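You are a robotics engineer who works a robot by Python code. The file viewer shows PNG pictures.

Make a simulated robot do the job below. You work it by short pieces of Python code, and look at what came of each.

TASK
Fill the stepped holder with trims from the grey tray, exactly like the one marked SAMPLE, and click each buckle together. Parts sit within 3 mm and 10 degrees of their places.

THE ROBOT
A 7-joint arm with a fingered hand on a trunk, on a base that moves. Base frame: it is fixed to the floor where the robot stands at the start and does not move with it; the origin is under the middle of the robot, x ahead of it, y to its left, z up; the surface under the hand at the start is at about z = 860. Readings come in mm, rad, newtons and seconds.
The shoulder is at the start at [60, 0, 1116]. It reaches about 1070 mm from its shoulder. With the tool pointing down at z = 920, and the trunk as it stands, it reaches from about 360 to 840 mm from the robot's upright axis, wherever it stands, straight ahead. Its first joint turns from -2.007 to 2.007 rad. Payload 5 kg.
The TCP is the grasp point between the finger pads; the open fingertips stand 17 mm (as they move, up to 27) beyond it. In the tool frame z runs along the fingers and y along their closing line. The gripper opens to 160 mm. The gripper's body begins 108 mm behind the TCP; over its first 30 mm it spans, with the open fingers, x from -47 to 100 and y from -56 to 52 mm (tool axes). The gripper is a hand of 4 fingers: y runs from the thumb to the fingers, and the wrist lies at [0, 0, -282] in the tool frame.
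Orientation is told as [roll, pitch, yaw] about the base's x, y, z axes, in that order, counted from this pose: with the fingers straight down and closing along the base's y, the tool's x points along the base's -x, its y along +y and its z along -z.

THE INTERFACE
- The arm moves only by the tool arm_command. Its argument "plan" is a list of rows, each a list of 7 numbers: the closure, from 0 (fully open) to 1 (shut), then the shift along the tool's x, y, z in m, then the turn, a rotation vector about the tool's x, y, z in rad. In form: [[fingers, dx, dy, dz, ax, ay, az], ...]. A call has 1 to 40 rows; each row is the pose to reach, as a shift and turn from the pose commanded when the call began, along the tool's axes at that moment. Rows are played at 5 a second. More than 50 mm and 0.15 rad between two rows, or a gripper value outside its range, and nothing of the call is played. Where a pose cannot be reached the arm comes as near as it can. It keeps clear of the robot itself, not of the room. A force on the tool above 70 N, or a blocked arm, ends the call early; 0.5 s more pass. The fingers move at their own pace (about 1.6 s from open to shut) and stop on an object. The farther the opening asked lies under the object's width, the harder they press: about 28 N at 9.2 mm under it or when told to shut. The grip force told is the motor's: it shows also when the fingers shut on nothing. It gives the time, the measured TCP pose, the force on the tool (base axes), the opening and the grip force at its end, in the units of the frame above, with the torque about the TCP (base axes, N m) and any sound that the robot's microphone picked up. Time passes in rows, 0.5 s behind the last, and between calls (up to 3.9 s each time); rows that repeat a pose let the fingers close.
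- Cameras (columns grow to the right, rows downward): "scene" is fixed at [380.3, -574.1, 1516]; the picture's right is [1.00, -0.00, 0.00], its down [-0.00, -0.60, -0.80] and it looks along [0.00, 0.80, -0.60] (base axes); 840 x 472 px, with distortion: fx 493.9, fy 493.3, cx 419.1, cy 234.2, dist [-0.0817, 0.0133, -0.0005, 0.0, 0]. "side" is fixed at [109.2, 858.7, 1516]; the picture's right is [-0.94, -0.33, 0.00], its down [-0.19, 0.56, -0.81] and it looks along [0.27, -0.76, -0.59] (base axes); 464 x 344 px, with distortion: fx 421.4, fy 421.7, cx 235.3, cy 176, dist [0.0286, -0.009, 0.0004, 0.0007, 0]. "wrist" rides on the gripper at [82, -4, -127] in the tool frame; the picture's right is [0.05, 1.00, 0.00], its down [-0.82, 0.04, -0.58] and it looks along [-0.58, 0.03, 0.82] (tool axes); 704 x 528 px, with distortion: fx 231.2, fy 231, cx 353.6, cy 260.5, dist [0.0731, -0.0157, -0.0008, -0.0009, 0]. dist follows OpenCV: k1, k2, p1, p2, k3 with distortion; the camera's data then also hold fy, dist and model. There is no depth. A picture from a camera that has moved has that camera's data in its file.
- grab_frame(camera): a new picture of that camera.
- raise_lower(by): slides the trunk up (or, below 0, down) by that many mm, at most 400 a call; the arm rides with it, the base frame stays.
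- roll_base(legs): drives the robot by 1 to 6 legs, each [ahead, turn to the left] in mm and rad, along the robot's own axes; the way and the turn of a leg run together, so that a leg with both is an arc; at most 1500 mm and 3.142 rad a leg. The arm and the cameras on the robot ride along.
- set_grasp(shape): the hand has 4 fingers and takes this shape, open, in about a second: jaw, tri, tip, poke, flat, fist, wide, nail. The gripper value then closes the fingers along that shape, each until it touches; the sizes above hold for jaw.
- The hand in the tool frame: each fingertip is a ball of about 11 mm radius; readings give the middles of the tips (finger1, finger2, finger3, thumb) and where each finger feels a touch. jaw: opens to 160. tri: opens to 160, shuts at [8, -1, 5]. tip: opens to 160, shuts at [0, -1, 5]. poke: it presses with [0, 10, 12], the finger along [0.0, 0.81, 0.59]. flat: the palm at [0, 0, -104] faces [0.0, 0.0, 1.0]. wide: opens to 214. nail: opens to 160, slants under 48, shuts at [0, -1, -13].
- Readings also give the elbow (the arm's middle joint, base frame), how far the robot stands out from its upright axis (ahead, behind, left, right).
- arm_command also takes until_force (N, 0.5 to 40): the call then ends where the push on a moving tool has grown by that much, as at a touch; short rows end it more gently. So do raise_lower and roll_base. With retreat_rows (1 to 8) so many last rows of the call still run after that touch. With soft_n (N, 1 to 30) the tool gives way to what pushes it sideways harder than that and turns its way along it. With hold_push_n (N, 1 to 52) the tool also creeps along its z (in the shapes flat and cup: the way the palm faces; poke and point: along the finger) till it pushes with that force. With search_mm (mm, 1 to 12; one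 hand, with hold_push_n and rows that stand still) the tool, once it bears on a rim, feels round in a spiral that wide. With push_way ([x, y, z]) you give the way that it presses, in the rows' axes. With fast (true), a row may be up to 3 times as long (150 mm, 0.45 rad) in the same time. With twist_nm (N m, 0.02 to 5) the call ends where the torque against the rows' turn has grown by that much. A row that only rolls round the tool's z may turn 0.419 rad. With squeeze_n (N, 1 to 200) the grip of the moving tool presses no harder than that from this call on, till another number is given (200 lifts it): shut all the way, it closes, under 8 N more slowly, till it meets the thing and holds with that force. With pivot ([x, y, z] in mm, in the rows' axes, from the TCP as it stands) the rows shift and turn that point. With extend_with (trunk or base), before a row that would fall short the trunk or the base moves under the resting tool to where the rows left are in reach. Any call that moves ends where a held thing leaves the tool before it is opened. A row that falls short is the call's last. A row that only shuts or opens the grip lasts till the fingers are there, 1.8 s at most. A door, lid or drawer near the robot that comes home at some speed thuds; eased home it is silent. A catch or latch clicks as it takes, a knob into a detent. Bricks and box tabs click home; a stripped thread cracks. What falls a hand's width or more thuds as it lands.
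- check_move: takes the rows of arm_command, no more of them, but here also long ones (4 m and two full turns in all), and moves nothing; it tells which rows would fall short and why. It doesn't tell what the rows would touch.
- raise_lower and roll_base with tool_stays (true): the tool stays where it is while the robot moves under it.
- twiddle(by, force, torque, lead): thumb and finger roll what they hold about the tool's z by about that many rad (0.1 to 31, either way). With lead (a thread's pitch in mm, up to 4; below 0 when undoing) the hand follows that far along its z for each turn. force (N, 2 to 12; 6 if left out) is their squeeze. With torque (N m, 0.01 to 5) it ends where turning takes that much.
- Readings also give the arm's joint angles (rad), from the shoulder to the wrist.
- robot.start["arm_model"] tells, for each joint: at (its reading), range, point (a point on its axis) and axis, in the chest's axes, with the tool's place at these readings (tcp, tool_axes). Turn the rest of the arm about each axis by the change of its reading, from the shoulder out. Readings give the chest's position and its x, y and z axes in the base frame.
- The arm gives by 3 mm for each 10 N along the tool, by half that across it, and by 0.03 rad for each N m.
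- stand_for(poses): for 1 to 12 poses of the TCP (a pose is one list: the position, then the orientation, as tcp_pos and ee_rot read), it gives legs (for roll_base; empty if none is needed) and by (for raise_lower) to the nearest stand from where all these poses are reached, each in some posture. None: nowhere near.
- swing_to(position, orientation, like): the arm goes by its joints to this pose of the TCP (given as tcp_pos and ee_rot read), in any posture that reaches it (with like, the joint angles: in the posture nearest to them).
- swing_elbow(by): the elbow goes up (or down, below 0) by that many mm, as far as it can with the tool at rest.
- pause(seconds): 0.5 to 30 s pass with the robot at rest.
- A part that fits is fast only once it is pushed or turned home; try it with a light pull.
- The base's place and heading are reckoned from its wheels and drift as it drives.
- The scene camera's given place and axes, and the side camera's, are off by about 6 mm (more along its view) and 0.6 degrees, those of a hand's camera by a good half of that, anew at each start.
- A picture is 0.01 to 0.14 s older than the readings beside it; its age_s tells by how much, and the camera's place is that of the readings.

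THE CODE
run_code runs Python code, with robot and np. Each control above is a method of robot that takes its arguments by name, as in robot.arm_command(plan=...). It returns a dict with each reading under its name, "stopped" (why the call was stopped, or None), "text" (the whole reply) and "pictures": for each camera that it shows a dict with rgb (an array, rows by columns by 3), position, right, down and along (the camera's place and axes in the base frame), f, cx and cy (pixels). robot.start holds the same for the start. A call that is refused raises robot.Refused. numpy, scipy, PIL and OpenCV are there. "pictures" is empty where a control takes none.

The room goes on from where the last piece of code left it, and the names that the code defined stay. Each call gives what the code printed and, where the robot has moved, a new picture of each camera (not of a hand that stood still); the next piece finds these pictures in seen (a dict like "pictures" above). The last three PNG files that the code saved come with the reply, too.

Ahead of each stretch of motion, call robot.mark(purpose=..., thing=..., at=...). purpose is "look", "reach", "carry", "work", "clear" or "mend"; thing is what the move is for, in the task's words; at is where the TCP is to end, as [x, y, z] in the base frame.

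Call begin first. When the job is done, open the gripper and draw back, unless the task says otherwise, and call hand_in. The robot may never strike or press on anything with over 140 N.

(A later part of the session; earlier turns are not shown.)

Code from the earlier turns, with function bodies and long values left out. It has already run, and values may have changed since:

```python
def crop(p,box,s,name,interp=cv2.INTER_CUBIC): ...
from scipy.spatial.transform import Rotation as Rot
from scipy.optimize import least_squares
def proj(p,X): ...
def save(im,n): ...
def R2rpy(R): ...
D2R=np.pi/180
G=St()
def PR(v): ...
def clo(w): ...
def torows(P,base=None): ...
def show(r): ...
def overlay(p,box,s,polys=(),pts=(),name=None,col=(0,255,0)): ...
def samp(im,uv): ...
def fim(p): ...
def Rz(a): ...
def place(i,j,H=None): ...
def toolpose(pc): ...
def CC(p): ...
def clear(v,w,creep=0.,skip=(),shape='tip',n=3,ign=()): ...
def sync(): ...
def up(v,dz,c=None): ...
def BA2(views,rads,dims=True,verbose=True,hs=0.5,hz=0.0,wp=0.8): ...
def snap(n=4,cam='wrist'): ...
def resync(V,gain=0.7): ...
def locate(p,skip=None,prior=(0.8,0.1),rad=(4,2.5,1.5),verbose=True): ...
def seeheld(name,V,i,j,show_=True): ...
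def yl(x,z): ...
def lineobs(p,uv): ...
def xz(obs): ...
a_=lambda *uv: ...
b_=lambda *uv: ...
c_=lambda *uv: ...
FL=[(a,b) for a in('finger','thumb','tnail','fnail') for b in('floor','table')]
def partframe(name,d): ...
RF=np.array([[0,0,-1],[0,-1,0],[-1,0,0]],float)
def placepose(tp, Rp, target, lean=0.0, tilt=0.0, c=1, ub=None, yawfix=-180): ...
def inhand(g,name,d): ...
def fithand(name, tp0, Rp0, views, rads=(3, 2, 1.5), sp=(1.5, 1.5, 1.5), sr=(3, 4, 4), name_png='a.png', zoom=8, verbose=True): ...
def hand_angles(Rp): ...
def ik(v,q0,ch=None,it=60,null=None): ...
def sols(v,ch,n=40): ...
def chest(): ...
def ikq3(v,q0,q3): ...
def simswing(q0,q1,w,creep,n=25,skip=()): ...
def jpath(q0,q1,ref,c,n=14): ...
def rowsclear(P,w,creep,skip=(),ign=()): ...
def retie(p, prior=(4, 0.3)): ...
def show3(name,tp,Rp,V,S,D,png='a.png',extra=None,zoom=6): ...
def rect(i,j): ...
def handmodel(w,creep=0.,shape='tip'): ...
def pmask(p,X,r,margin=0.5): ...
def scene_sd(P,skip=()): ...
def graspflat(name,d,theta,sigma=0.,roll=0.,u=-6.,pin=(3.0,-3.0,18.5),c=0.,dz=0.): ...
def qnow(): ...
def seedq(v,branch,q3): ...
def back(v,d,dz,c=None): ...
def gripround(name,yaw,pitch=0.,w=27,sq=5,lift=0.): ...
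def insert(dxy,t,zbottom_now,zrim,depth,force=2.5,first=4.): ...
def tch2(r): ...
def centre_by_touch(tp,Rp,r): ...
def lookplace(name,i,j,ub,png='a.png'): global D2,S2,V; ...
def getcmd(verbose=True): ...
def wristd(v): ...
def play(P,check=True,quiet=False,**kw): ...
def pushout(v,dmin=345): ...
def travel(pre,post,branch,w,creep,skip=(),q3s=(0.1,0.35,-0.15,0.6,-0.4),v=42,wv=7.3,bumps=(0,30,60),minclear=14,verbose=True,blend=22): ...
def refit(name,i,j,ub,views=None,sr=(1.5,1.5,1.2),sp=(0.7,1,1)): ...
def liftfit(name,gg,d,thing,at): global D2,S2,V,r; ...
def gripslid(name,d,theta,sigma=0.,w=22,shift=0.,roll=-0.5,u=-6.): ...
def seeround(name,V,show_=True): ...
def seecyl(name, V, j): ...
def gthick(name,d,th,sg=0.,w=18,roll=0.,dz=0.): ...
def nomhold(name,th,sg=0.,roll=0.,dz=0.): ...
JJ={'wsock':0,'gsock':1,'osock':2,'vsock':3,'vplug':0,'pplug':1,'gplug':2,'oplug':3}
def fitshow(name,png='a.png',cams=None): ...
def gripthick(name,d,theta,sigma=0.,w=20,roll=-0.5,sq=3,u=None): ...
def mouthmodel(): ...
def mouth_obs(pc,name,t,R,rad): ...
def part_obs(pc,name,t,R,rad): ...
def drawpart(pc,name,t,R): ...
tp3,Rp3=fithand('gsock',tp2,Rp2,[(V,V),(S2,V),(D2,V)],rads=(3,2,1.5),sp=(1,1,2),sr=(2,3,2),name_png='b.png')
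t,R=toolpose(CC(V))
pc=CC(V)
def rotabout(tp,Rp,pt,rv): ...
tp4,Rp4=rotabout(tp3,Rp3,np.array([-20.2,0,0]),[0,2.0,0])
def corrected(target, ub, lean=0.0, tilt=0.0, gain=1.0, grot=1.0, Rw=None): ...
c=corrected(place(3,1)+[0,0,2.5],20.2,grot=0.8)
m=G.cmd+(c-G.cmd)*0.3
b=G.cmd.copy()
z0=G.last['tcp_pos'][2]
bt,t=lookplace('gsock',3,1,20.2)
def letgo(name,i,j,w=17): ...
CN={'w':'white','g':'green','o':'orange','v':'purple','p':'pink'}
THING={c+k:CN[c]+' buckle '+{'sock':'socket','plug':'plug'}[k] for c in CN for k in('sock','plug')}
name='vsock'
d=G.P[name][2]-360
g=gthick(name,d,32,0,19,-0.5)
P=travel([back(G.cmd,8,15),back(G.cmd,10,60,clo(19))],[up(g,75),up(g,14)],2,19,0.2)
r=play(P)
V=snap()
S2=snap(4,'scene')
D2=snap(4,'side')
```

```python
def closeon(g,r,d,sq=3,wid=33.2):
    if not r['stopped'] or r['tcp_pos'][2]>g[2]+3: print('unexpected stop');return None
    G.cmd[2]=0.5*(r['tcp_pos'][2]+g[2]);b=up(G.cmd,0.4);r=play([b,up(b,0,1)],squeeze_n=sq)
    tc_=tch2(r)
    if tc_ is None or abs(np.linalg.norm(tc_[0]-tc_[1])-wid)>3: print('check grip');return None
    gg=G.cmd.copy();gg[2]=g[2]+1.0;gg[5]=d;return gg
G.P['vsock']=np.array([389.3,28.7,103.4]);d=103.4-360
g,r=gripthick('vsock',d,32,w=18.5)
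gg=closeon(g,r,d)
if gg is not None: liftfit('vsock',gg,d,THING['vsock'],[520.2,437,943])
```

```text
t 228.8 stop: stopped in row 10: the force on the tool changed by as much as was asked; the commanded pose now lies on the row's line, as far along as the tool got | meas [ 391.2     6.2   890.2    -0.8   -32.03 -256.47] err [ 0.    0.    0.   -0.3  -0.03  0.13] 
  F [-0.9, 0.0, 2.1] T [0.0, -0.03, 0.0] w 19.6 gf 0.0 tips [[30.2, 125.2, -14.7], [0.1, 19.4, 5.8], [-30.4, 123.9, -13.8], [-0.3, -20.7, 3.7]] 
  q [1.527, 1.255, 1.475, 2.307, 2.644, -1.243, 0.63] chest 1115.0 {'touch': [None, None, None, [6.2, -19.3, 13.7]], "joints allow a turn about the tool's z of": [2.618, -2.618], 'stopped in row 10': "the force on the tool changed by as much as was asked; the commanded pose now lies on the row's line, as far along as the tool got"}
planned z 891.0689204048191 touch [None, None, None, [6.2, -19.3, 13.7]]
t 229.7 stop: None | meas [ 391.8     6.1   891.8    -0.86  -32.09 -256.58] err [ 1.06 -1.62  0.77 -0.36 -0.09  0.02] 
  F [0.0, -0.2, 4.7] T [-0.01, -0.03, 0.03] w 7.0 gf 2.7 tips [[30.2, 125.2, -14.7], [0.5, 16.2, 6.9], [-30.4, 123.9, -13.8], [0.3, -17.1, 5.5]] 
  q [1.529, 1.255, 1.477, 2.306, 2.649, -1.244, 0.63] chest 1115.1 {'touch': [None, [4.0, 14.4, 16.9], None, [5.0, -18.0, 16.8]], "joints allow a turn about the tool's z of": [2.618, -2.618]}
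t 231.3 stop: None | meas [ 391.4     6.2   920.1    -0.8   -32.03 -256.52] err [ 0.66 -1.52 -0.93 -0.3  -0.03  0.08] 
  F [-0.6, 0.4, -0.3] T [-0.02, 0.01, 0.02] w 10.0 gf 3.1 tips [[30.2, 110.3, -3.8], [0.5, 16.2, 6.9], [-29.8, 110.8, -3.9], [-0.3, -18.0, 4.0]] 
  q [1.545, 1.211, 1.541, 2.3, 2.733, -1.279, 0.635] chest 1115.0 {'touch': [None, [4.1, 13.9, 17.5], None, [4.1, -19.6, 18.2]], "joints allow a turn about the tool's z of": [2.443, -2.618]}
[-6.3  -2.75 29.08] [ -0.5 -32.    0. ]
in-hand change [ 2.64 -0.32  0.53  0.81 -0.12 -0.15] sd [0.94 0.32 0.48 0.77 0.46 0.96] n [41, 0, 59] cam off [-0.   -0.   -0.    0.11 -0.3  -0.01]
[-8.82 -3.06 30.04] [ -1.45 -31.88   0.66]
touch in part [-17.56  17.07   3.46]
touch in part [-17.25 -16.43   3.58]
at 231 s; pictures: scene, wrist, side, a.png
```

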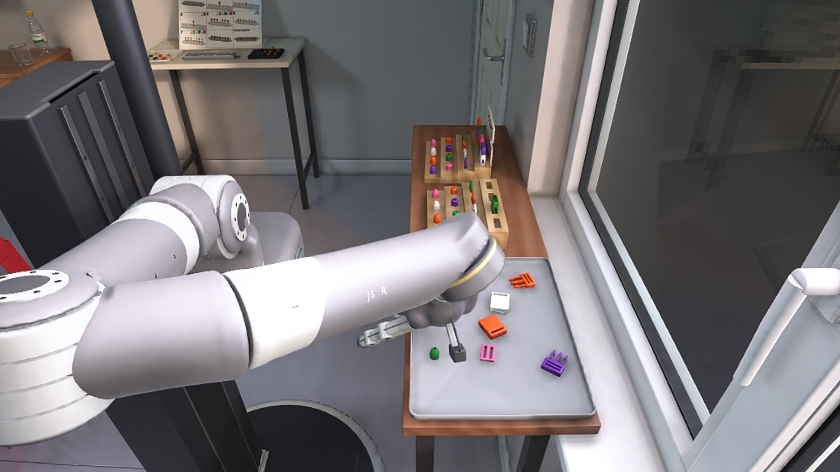

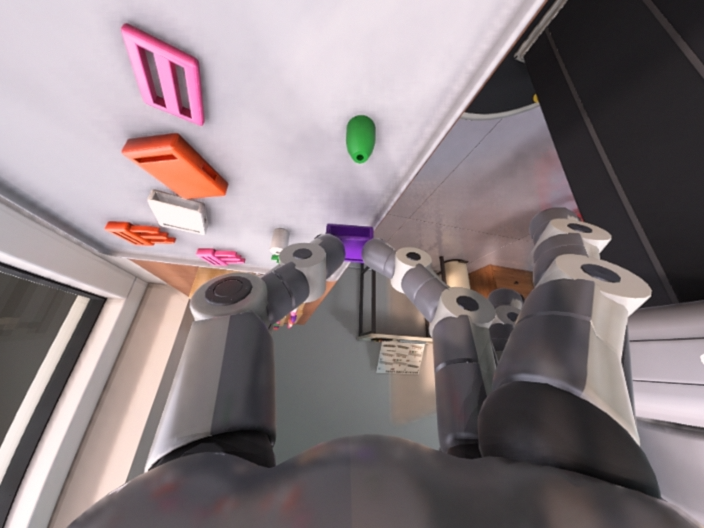

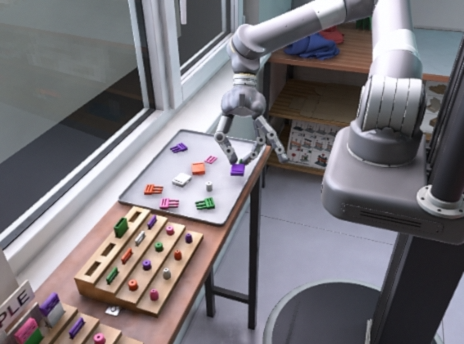

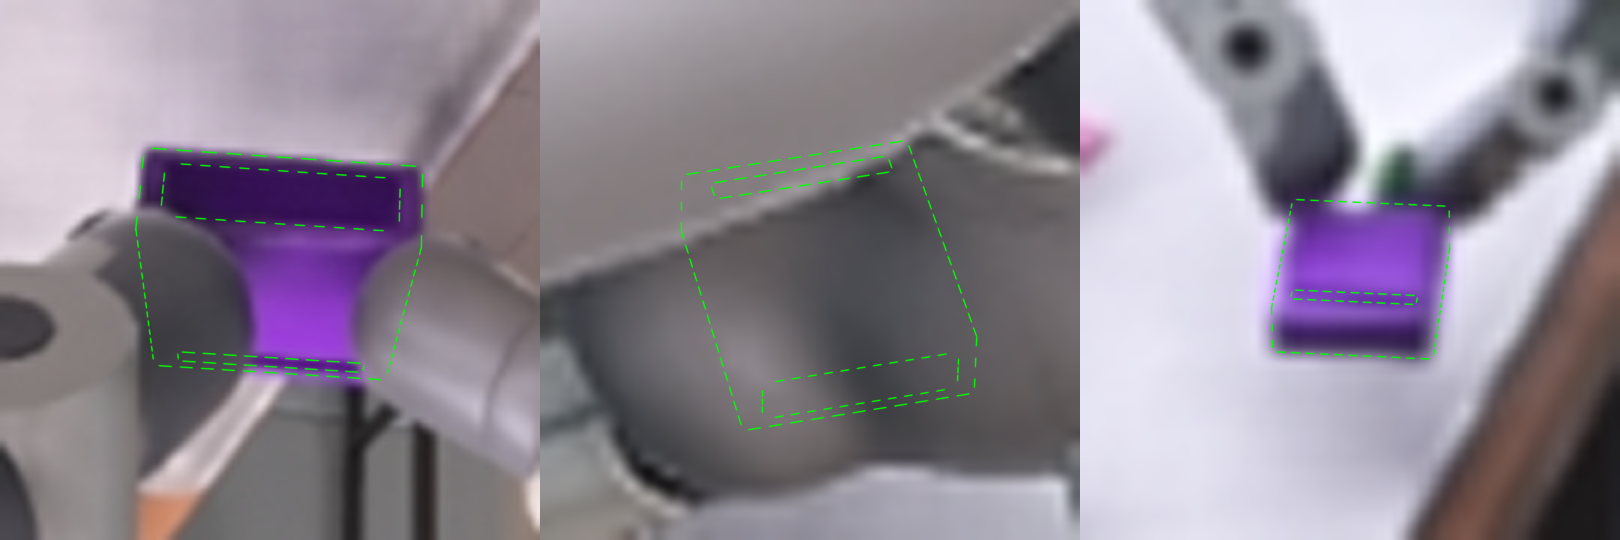

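```python
_,tp,Rp=G.held
for tilt in(0,-2,-3,-4):
    for dep in(5,7):
        p=placepose(tp,Rp,place(3,3)-[0,0,dep],tilt=tilt,ub=20.2);print(tilt,dep,np.round(p,1),clear(p,10,0.6,n=2))
p=placepose(tp,Rp,place(3,3)+[0,0,5],tilt=-3,ub=20.2)
P=travel([up(G.cmd,50)],[up(p,45),p],1,9,0.6,v=40,wv=7)
print(np.round(P,0));print(rowsclear(P,9,0.6))
print(robot.check_move(plan=torows(P))['text'])
```

```text
0 5 [ 520.5  434.2  946.6   -0.2   58.1 -179.1    1. ] [(1.8, 'idle-', 'Hwslid'), (12.2, 'idle-', 'step3')]
0 7 [ 520.5  434.2  944.6   -0.2   58.1 -179.1    1. ] [(-0.2, 'idle-', 'Hwslid'), (10.9, 'idle-', 'step3')]
-2 5 [ 520.5  435.7  946.7    3.6   58.  -175.9    1. ] [(5.7, 'idle-', 'Hwslid'), (15.0, 'idle-', 'step3')]
-2 7 [ 520.5  435.7  944.7    3.6   58.  -175.9    1. ] [(3.7, 'idle-', 'Hwslid'), (13.5, 'idle-', 'step3')]
-3 5 [ 520.5  436.5  946.7    5.4   57.9 -174.3    1. ] [(7.7, 'idle-', 'Hwslid'), (16.5, 'idle-', 'step3')]
-3 7 [ 520.5  436.5  944.7    5.4   57.9 -174.3    1. ] [(5.7, 'idle-', 'Hwslid'), (15.0, 'idle-', 'step3')]
-4 5 [ 520.5  437.2  946.7    7.3   57.8 -172.7    1. ] [(9.6, 'idle-', 'Hwslid'), (18.0, 'idle-', 'step3')]
-4 7 [ 520.5  437.2  944.7    7.3   57.8 -172.7    1. ] [(7.6, 'idle-', 'Hwslid'), (16.4, 'idle-', 'step3')]
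travel q3 0.1 straight 1 bump 0 (46.7, 'tnail', 'Hgsock') rows 25 wrist min 393
[[ 391.    8.  934.   -0.  -32. -257.    1.]
 [ 391.    8.  957.   -0.  -32. -257.    1.]
 [ 396.   26.  972.    2.  -29. -255.    1.]
 [ 404.   50.  974.    6.  -25. -252.    1.]
 [ 411.   74.  976.    8.  -21. -248.    1.]
 [ 418.   97.  977.   11.  -17. -244.    1.]
 [ 425.  121.  979.   12.  -12. -240.    1.]
 [ 432.  143.  981.   14.   -7. -235.    1.]
 [ 439.  166.  982.   15.   -2. -231.    1.]
 [ 445.  187.  984.   15.    3. -226.    1.]
 [ 452.  209.  985.   16.    7. -221.    1.]
 [ 458.  230.  987.   16.   12. -217.    1.]
 [ 465.  251.  988.   16.   17. -212.    1.]
 [ 471.  272.  990.   15.   22. -207.    1.]
 [ 477.  293.  991.   15.   27. -203.    1.]
 [ 483.  314.  993.   14.   31. -198.    1.]
 [ 489.  334.  994.   14.   36. -193.    1.]
 [ 496.  354.  996.   13.   40. -189.    1.]
 [ 502.  375.  997.   11.   45. -185.    1.]
 [ 508.  395.  999.   10.   49. -181.    1.]
 [ 514.  414. 1000.    8.   53. -178.    1.]
 [ 518.  429.  999.    6.   56. -175.    1.]
 [ 521.  436.  981.    5.   58. -174.    1.]
 [ 521.  436.  966.    5.   58. -174.    1.]
 [ 521.  436.  957.    5.   58. -174.    1.]]
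((17.7, 'idle-', 'Hwslid'), [521.0, 436.0, 957.0])
every row is in reach
fingertips at the last pose, as now bent (base frame): [[535.0, 326.0, 990.0], [527.0, 420.0, 954.0], [504.0, 324.0, 939.0], [524.0, 454.0, 954.0]]
at 231 s; pictures: scene, wrist, side
```

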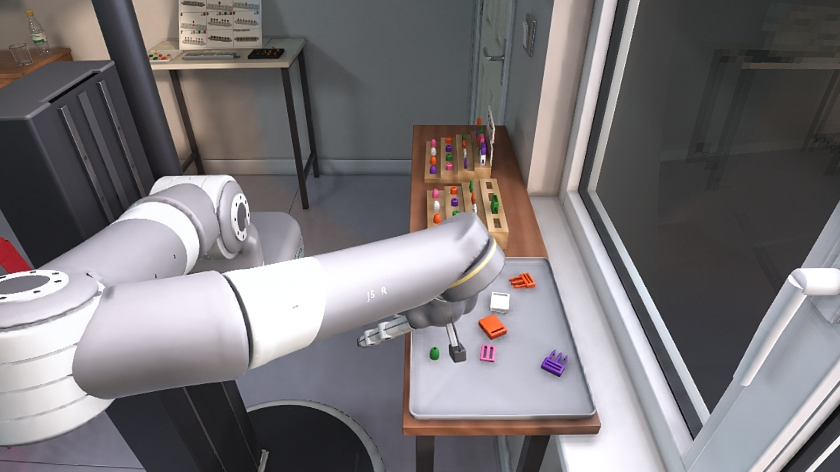

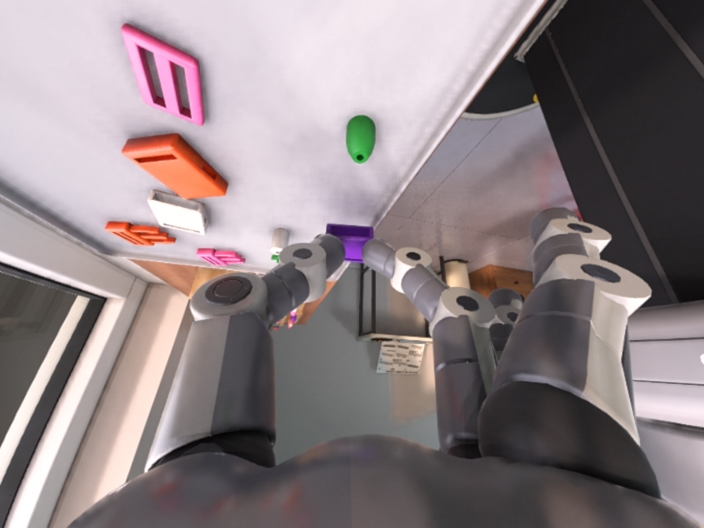

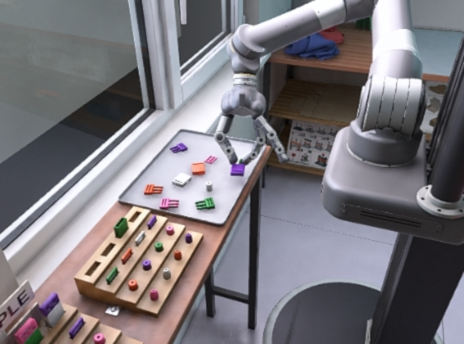

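```python
p=placepose(tp,Rp,place(3,3)+[-0.8,0,5.5],tilt=-2.5,lean=-0.5,ub=20.2)
P=travel([up(G.cmd,50)],[up(p,45),p],1,9,0.6,v=40,wv=7)
r=play(P)
bt,t=lookplace('vsock',3,3,20.2)
bt,t=refit('vsock',3,3,20.2,views=[(V,V),(S2,V),(D2,V)])
crop(V,(305,205,395,275),14,'c.png')
```

```text
travel q3 0.1 straight 1 bump 0 (47.4, 'tnail', 'Hgsock') rows 25 wrist min 393
t 236.8 stop: None | meas [ 518.8   435.6   956.9     4.53   57.12 -175.04] err [-1.3  -0.48 -0.49  0.1  -0.36  0.11] 
  F [1.0, -0.1, -0.2] T [0.0, 0.0, 0.0] w 10.1 gf 3.3 tips [[30.2, 110.3, -3.8], [0.5, 16.2, 6.9], [-29.8, 110.8, -3.9], [-0.3, -18.0, 4.0]] 
  q [-0.15, 1.178, 1.293, 1.993, 1.71, -2.122, 1.271] chest 1114.6 {'touch': [None, [4.8, 13.8, 17.6], None, [4.5, -20.6, 19.3]], "joints allow a turn about the tool's z of": [1.745, -4.363]}
view fit [-0.31 -1.46  0.02 -0.06 -0.58 -0.13] n 72 med 0.17 tool [519.9  433.86 957.51] [   4.74   57.76 -175.01] minus cmd [-0.19 -2.21  0.12]
foot [540.52 435.31 913.77] target [541.3  437.68 908.05] diff [ 0.78  2.37 -5.71] rot [-2.64  0.23 -0.13]
touch in part [-18.1   16.96   3.  ] [-17.01 -17.46   2.46]
in-hand change [ 0.31  0.31  0.62 -0.16 -5.04 -0.19] sd [0.71 0.36 0.62 0.85 1.38 1.03] n [35, 18, 17] cam off [ 0.82 -0.03  0.11 -0.47  0.56 -1.49]
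foot [538.13 435.31 913.55] diff [ 3.17  2.37 -5.5 ] rot [-2.44  5.27 -0.08]
at 237 s; pictures: scene, wrist, side, a.png, b.png, c.png
```

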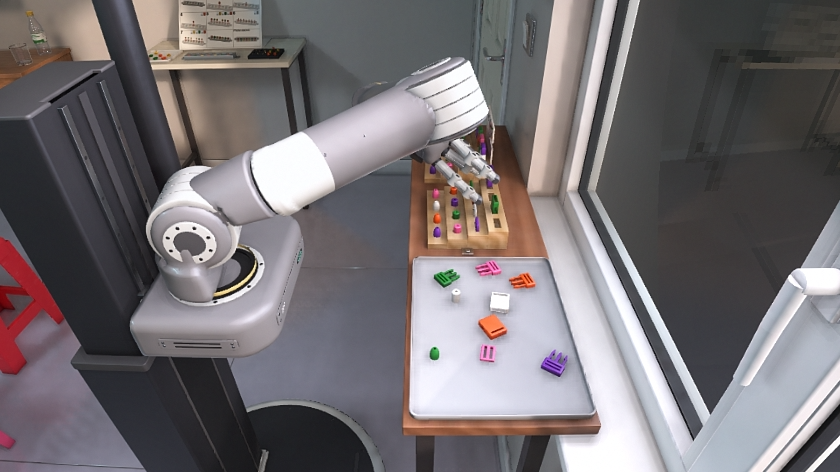

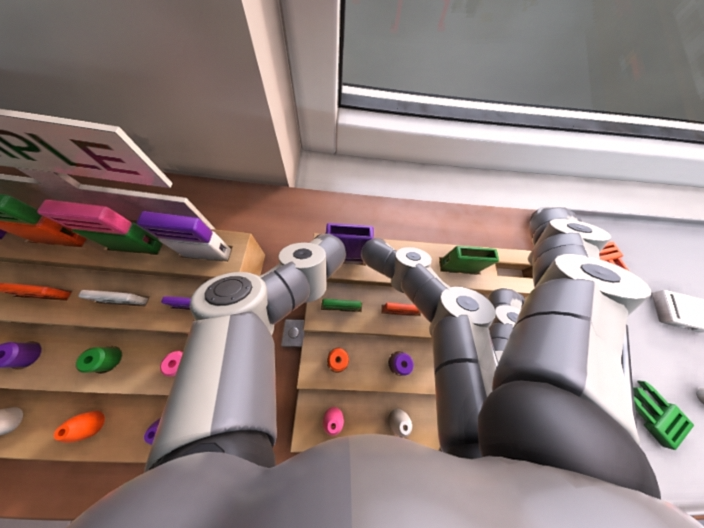

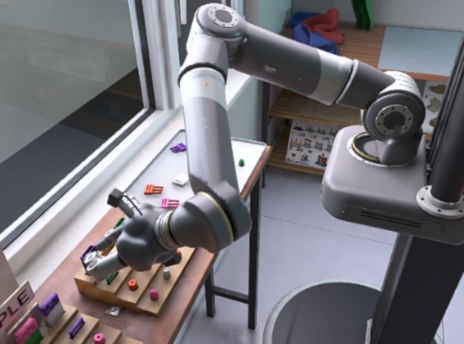

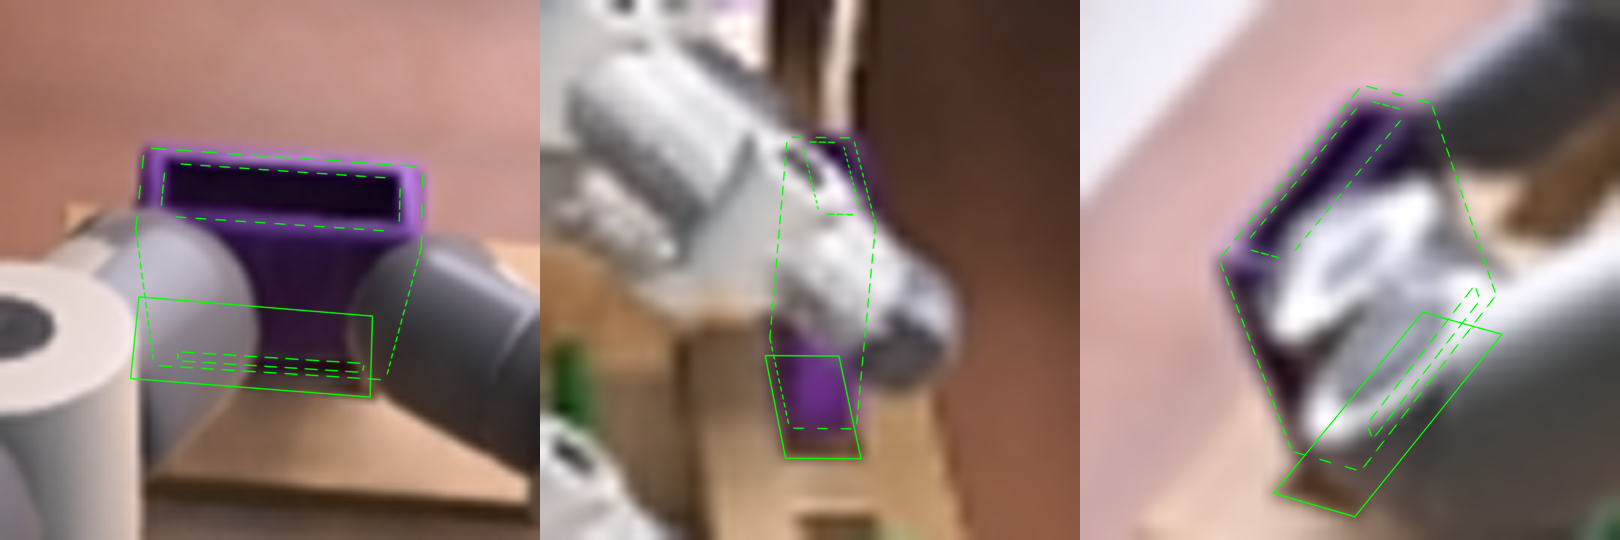

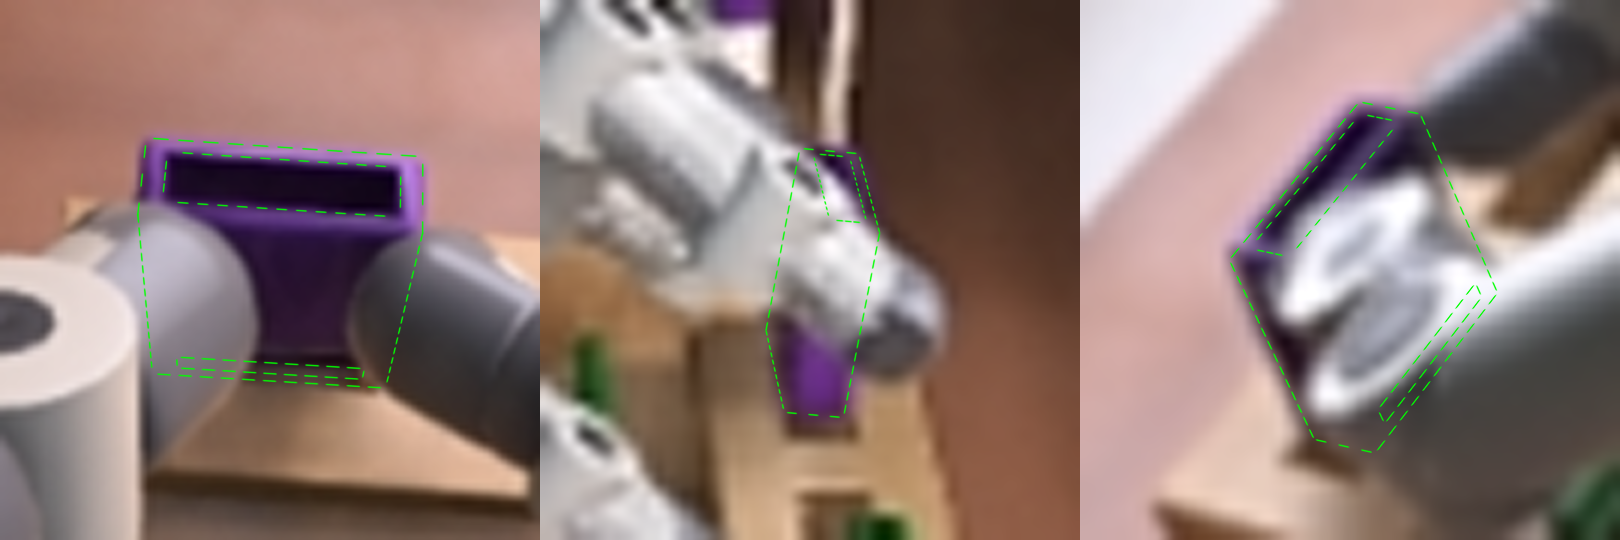

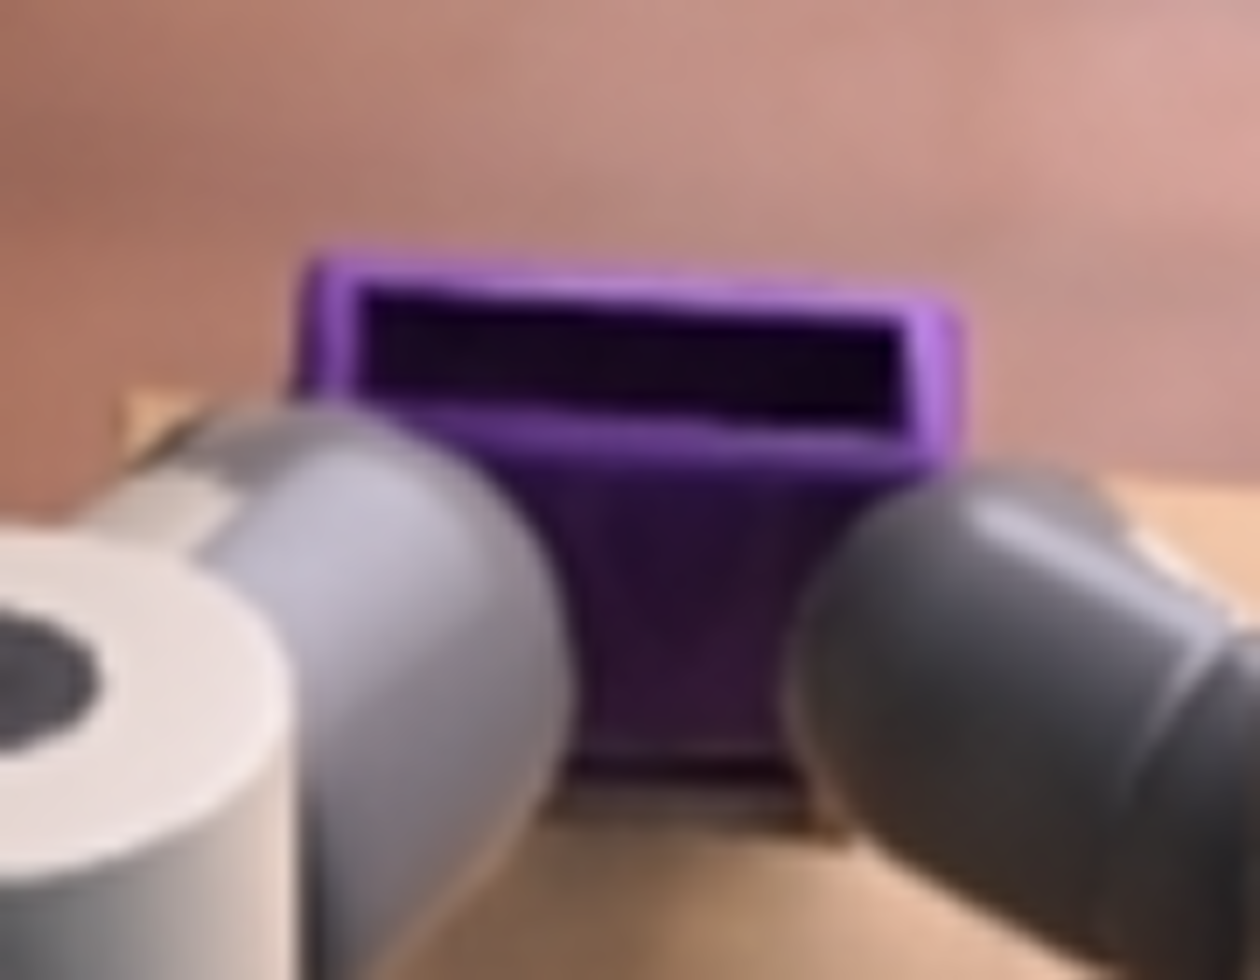

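```python
pc=CC(V);t,R=toolpose(pc)
print('green slot row predicted',proj(pc,t+R@(tp4+Rp4@[15.42,0,5.93])))
def slot_obs(pc,t,R,rad=3.0,vs=(-4,-2,0,2,4)):
    X=np.array([[15.42,v_,5.93] for v_ in vs]);uv=proj(pc,X@R.T+t);tt=proj(pc,(X+[0,1,0])@R.T+t)-uv;tt/=np.linalg.norm(tt,axis=1)[:,None];n=np.stack([-tt[:,1],tt[:,0]],1);n*=np.sign(n[:,1:])
    o=np.arange(-rad-2,rad+2.01,0.25);F=fim(pc);pr=(sum(samp(F,uv[:,None]+tt[:,None]*k+n[:,None]*o[None,:,None]) for k in(-0.7,0,0.7))/3).sum(2)
    g=np.minimum(pr[:,:-12],pr[:,12:])-pr[:,6:-6];oo=o[6:-6];k=np.argmax(g.mean(0));i=np.arange(len(X))
    g2=pr[:,:-12]+pr[:,12:]-2*pr[:,6:-6];idx=np.clip(k+np.arange(-3,4),0,len(oo)-1);ww=np.clip(g[:,idx],0,None)+1e-6;off=(ww*oo[idx]).sum(1)/ww.sum(1)
    return X,uv+n*off[:,None],n,g[:,k]
def fitsock(name,tp0,Rp0,sp=(1,0.8,1),sr=(1.5,3,1.2),png='b.png'):
    pc=CC(V);t,R=toolpose(pc);x=np.zeros(6)
    def ps(x): return tp0+Rp0@x[:3],Rp0@Rot.from_rotvec(x[3:6]*D2R).as_matrix()
    for rd in(2.5,1.5):
        tp,Rp=ps(x);X,uv,n=mouth_obs(pc,name,t+R@tp,R@Rp,rd);ok=~pmask(V,X@(R@Rp).T+t+R@tp,V['r'])|(np.abs(X[:,1])<8)|(X[:,2]<3)
        X2,uv2,n2,st=slot_obs(pc,t+R@tp,R@Rp);X,uv,n=np.vstack([X[ok],X2]),np.vstack([uv[ok],uv2]),np.vstack([n[ok],n2])
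        def f(x):
            tp,Rp=ps(x);return np.r_[((proj(pc,X@(R@Rp).T+t+R@tp)-uv)*n).sum(1)/0.35,x[:3]/sp,x[3:]/sr]
        s_=least_squares(f,x,loss='cauchy',f_scale=1.5);x=s_.x
    tp,Rp=ps(x);print('change',x,'slot strength',st,'slot rows',uv2[:,1]);uv=proj(pc,t+R@tp)
    save(overlay(V,(uv[0]-45,uv[1]-35,uv[0]+45,uv[1]+35),11,drawpart(pc,name,t+R@tp,R@Rp)+[proj(pc,rect(3,JJ[name]))]),png)
    G.held=(name,tp,Rp);bt=t+R@(tp+Rp@[20.2,0,0]);print('foot',bt,'diff',place(3,JJ[name])-bt,'rot',Rot.from_matrix(R@Rp@(Rz(G.H[3])@RF).T).as_rotvec()/D2R);return bt,t
bt,t=fitsock('vsock',tp,Rp)
```

```text
green slot row predicted [346.17 254.03]
change [ 1.25  0.13 -0.68 -0.27 -2.83 -0.14] slot strength [-5.21 28.37 47.67 44.87 54.05] slot rows [258.93 259.42 259.36 259.41 259.45]
foot [540.2  435.17 912.55] diff [ 1.1   2.51 -4.5 ] rot [-2.49  3.07  0.08]
at 237 s; pictures: b.png
```

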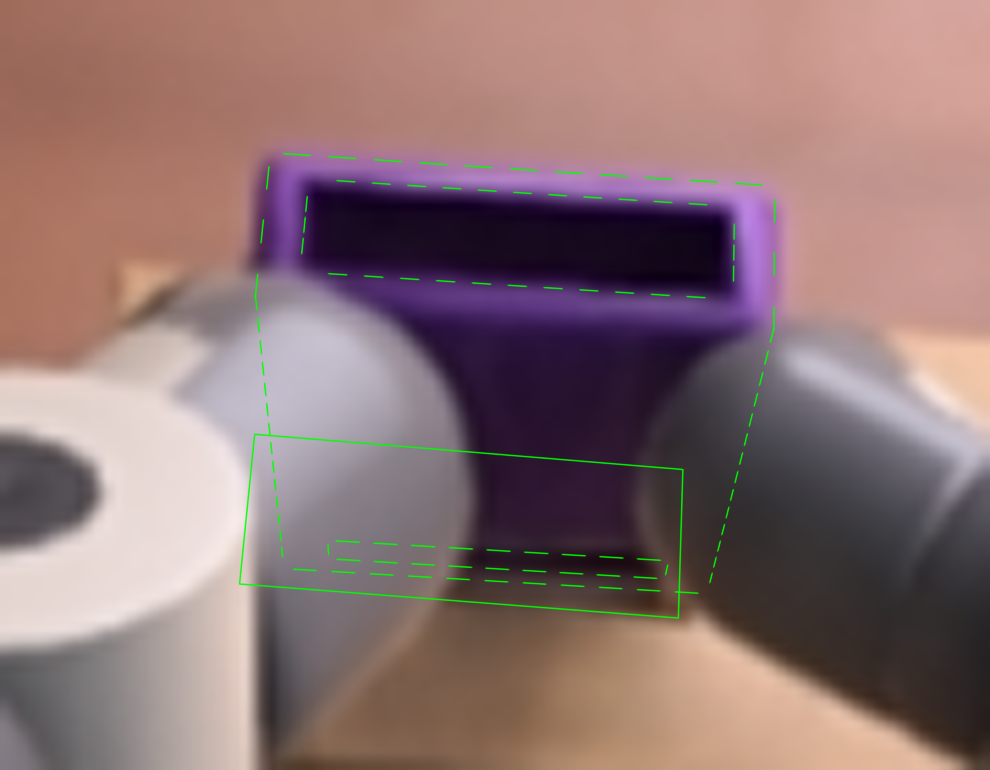

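```python
b=G.cmd.copy();b[:3]+=[1.2,2.3,-2.2]
r=play([G.cmd+(b-G.cmd)*0.6,b])
bt,t=lookplace('vsock',3,3,20.2)
bt,t=fitsock('vsock',*G.held[1:],sp=(0.4,0.8,0.5),sr=(1,1.5,1))
```

```text
t 237.7 stop: None | meas [ 520.7   438.8   954.8     4.53   57.12 -175.04] err [-0.6   0.42 -0.39  0.1  -0.36  0.11] 
  F [0.4, 0.2, -0.7] T [-0.03, -0.03, 0.0] w 10.1 gf 3.2 tips [[30.2, 110.3, -3.8], [0.5, 16.2, 6.9], [-29.8, 110.8, -3.9], [-0.3, -18.0, 4.0]] 
  q [-0.155, 1.183, 1.288, 1.984, 1.703, -2.119, 1.267] chest 1114.6 {'touch': [None, [4.2, 13.7, 17.6], None, [3.0, -19.7, 18.7]], "joints allow a turn about the tool's z of": [1.745, -4.363]}
view fit [-0.46 -2.44 -0.11 -0.05 -0.46 -0.14] n 67 med 0.18 tool [521.16 436.18 955.29] [   4.7    57.58 -175.07] minus cmd [-0.14 -2.19  0.1 ]
foot [541.32 437.49 910.27] target [541.3  437.68 908.05] diff [-0.02  0.19 -2.22] rot [-2.48  3.24  0.06]
touch in part [-18.66  16.67   5.01] [-17.03 -16.73   5.19]
change [ 0.16 -0.02  0.02 -0.07 -0.36 -0.05] slot strength [-6.08 23.89 47.41 42.   34.8 ] slot rows [259.25 259.57 259.53 259.59 259.53]
foot [541.16 437.52 910.12] diff [ 0.14  0.16 -2.06] rot [-2.42  3.6   0.12]
at 238 s; pictures: scene, wrist, side, a.png, b.png
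```

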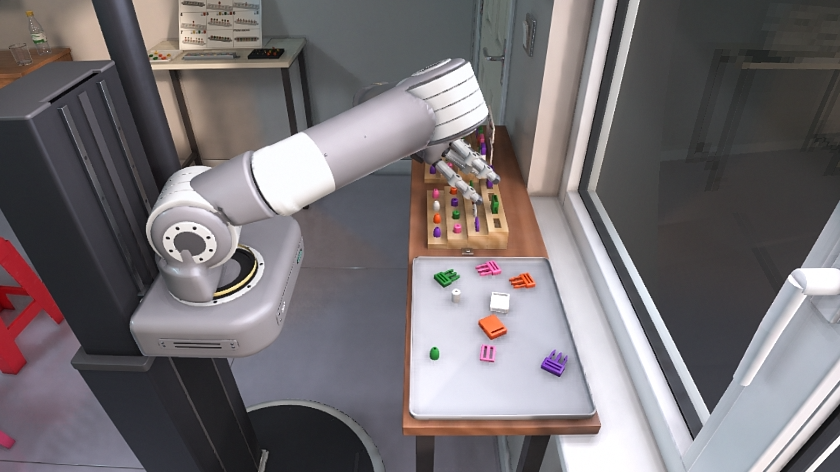

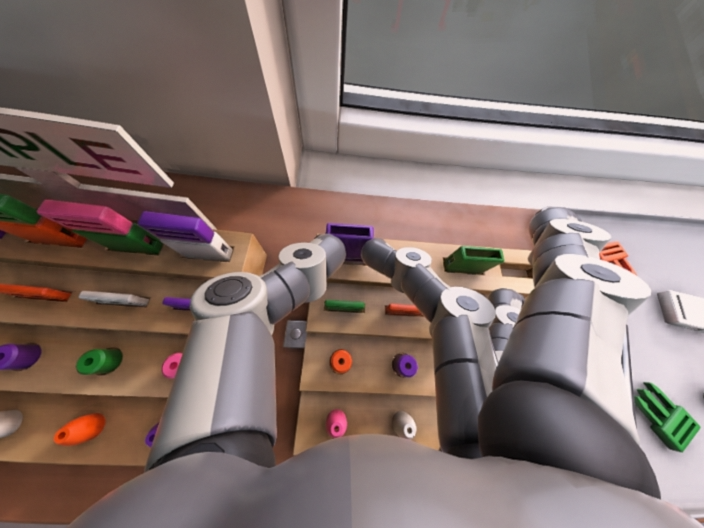

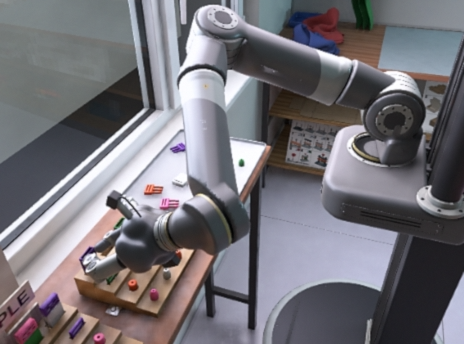

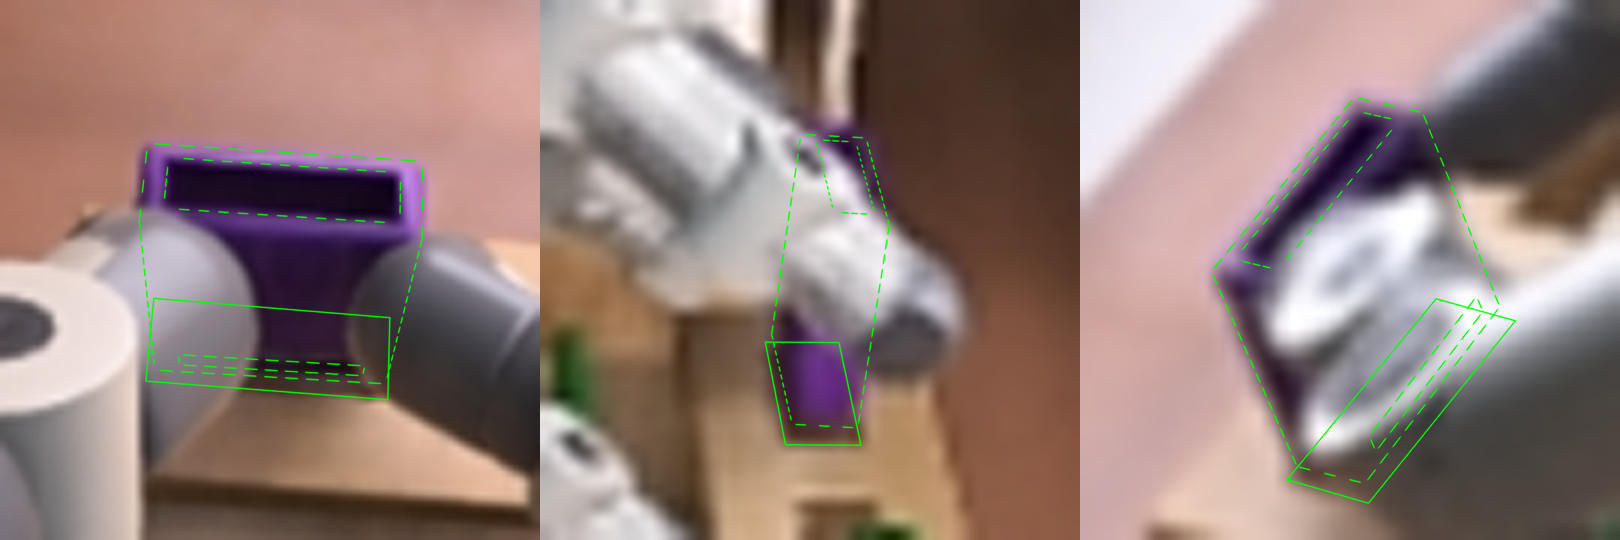

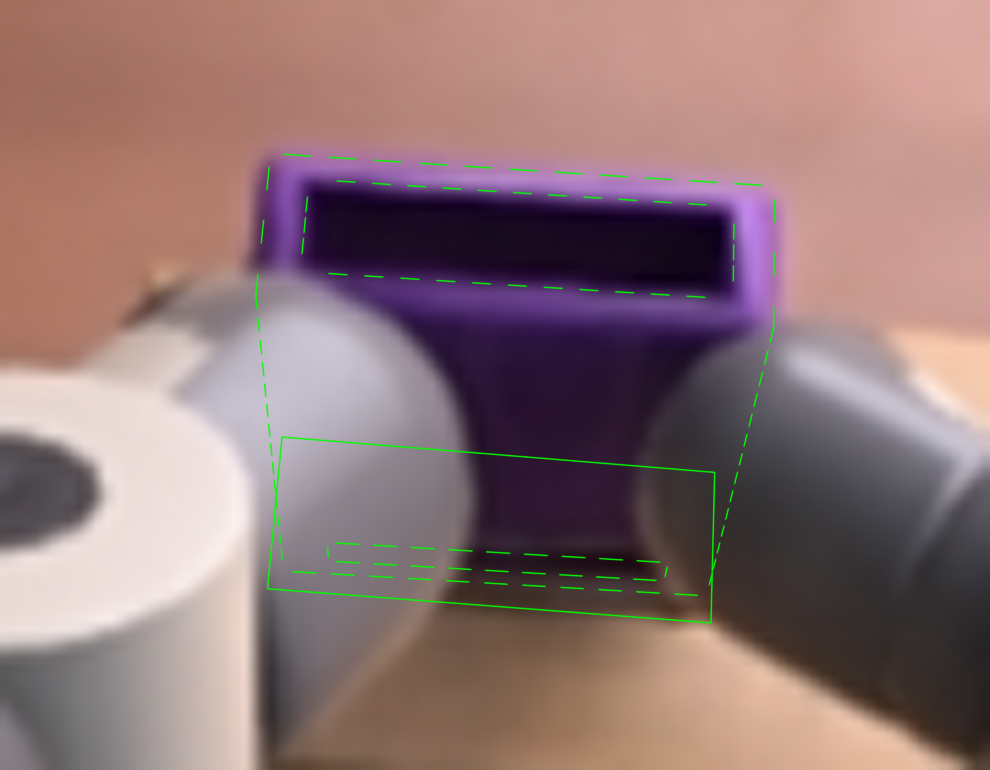

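```python
def lower(total,first=(1.2,2.5,3.8,5.1),drift=(0,0),force=1.8,d0=(0,0)):
    b=G.cmd.copy();b[:2]+=d0;zs=list(first)+list(np.linspace(first[-1],total,int(np.ceil((total-first[-1])/2.2))+1)[1:]);P=[]
    for z in zs:
        v=up(b,-z);v[:2]+=np.array(drift)*max(0,z-first[1])/(total-first[1]);P.append(v)
    z0=G.last['tcp_pos'][2];r=play(P,until_force=force);print('went',z0-r['tcp_pos'][2]);return r
r=lower(9.6,drift=(-0.3,-0.2))
bt,t=lookplace('vsock',3,3,20.2)
```

```text
t 238.9 stop: stopped in row 4: the force on the tool changed by as much as was asked; the commanded pose now lies on the row's line, as far along as the tool got | meas [ 522.2   437.7   952.7     4.53   57.12 -175.04] err [ 0.    0.    0.    0.1  -0.36  0.11] 
  F [-0.2, 0.1, -0.9] T [-0.01, 0.0, 0.0] w 10.0 gf 3.1 tips [[30.2, 110.3, -3.8], [0.5, 16.2, 6.9], [-29.8, 110.8, -3.9], [-0.3, -18.0, 4.0]] 
  q [-0.159, 1.185, 1.285, 1.981, 1.7, -2.115, 1.267] chest 1114.6 {'touch': [None, [3.7, 14.2, 17.3], None, [2.9, -19.7, 19.2]], "joints allow a turn about the tool's z of": [1.745, -4.363], 'stopped in row 4': "the force on the tool changed by as much as was asked; the commanded pose now lies on the row's line, as far along as the tool got"}
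went 2.099999999999909
view fit [-0.3  -0.94  0.29 -0.09 -0.23 -0.12] n 63 med 0.21 tool [521.91 436.89 953.66] [   4.79   57.38 -174.99] minus cmd [-0.29 -0.81  0.96]
foot [541.76 438.17 908.42] target [541.3  437.68 908.05] diff [-0.46 -0.49 -0.37] rot [-2.49  3.8   0.13]
touch in part [-18.51  17.17   5.62] [-16.81 -16.74   4.86]
at 239 s; pictures: scene, wrist, side, a.png
```

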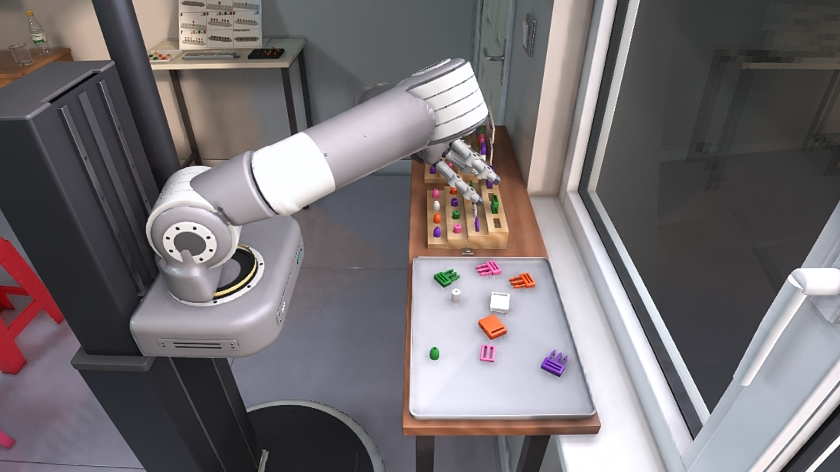

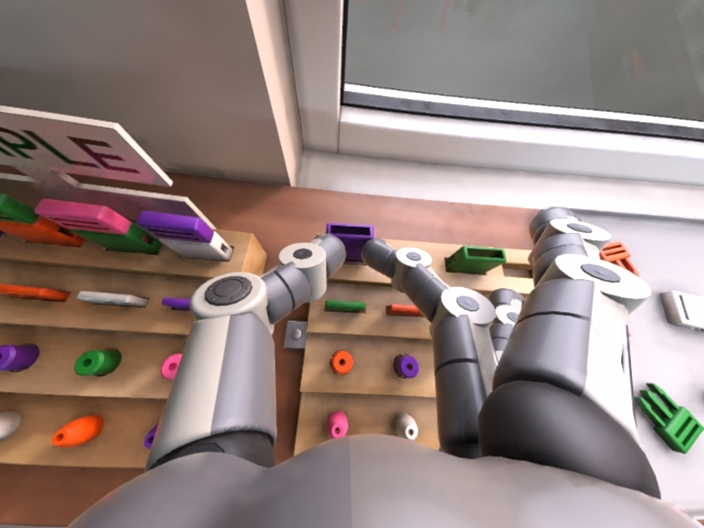

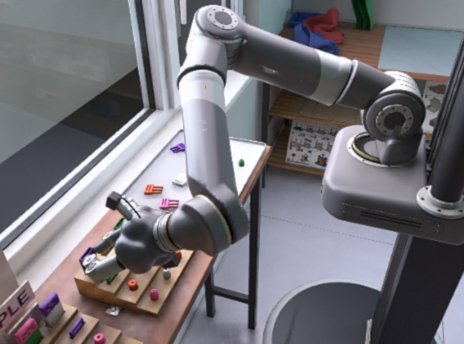

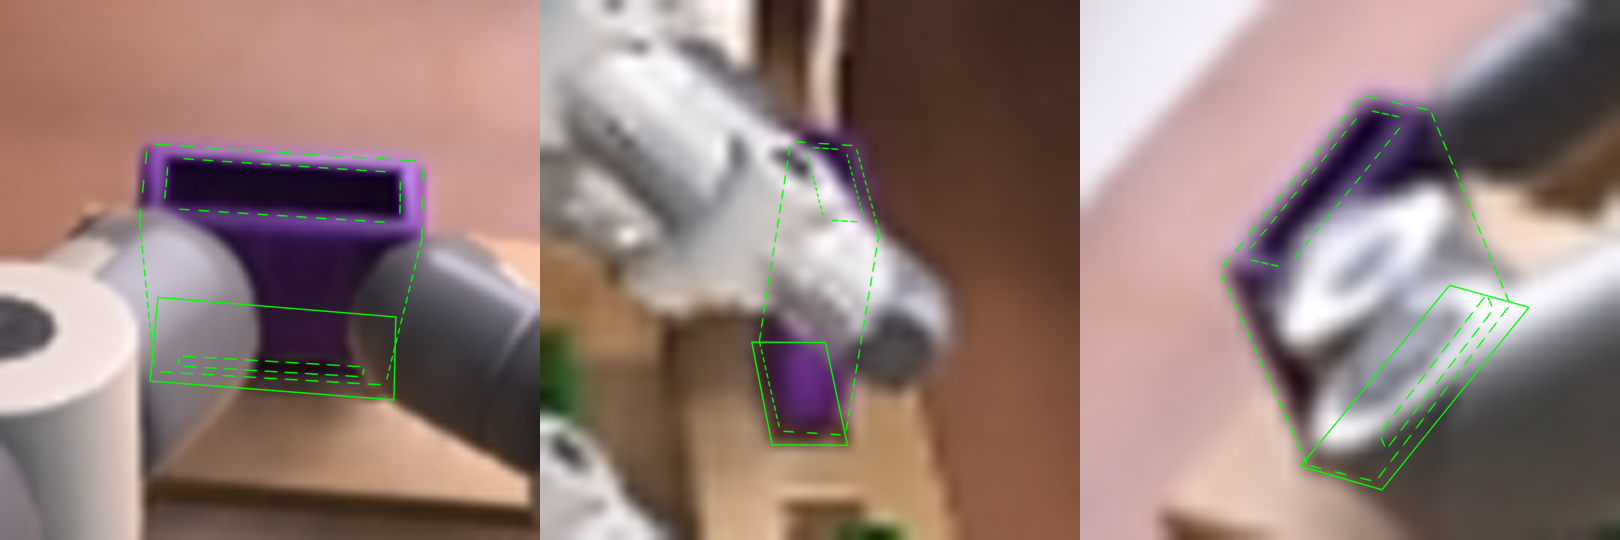

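```python
bt,t=fitsock('vsock',*G.held[1:],sp=(0.6,0.8,0.5),sr=(1,1.5,1))
b=G.cmd.copy();b[:3]+=[-1.0,-0.9,0.8]
r=play([G.cmd+(b-G.cmd)*[0.4,0.4,1,0,0,0,0],b])
bt,t=lookplace('vsock',3,3,20.2)
bt,t=fitsock('vsock',*G.held[1:],sp=(0.4,0.8,0.5),sr=(1,1.5,1))
```

```text
change [ 0.02  0.12 -0.12 -0.33 -0.86  0.11] slot strength [-29.74  13.56  47.66  56.41  66.01] slot rows [259.22 259.76 259.57 259.74 259.75]
foot [541.57 438.02 908.42] diff [-0.28 -0.34 -0.37] rot [-2.58  4.67  0.44]
t 239.5 stop: None | meas [ 520.4   436.    953.5     4.53   57.12 -175.04] err [-0.8  -0.8   0.    0.1  -0.36  0.11] 
  F [-0.5, -0.1, 0.3] T [0.03, -0.01, 0.01] w 10.0 gf 2.8 tips [[30.2, 110.3, -3.8], [0.5, 16.2, 6.9], [-29.8, 110.8, -3.9], [-0.3, -18.0, 4.0]] 
  q [-0.157, 1.18, 1.285, 1.986, 1.703, -2.115, 1.269] chest 1114.7 {'touch': [None, [2.7, 14.3, 17.6], None, [4.3, -19.9, 18.8]], "joints allow a turn about the tool's z of": [1.745, -4.363]}
view fit [-0.26 -0.57 -0.14 -0.04 -0.52 -0.19] n 70 med 0.17 tool [521.3  435.59 954.07] [   4.71   57.64 -175.08] minus cmd [ 0.1  -1.21  0.57]
foot [541.16 436.76 908.92] target [541.3  437.68 908.05] diff [ 0.14  0.92 -0.87] rot [-2.52  4.41  0.42]
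touch in part [-17.39  17.15   6.32] [-18.21 -17.06   4.84]
change [ 0.05 -0.01 -0.06 -0.06  0.03  0.02] slot strength [-20.83  12.88  48.72  55.71  65.93] slot rows [259.14 259.64 259.52 259.7  259.75]
foot [541.22 436.76 908.87] diff [ 0.08  0.92 -0.82] rot [-2.54  4.38  0.48]
at 240 s; pictures: scene, wrist, side, a.png, b.png
```

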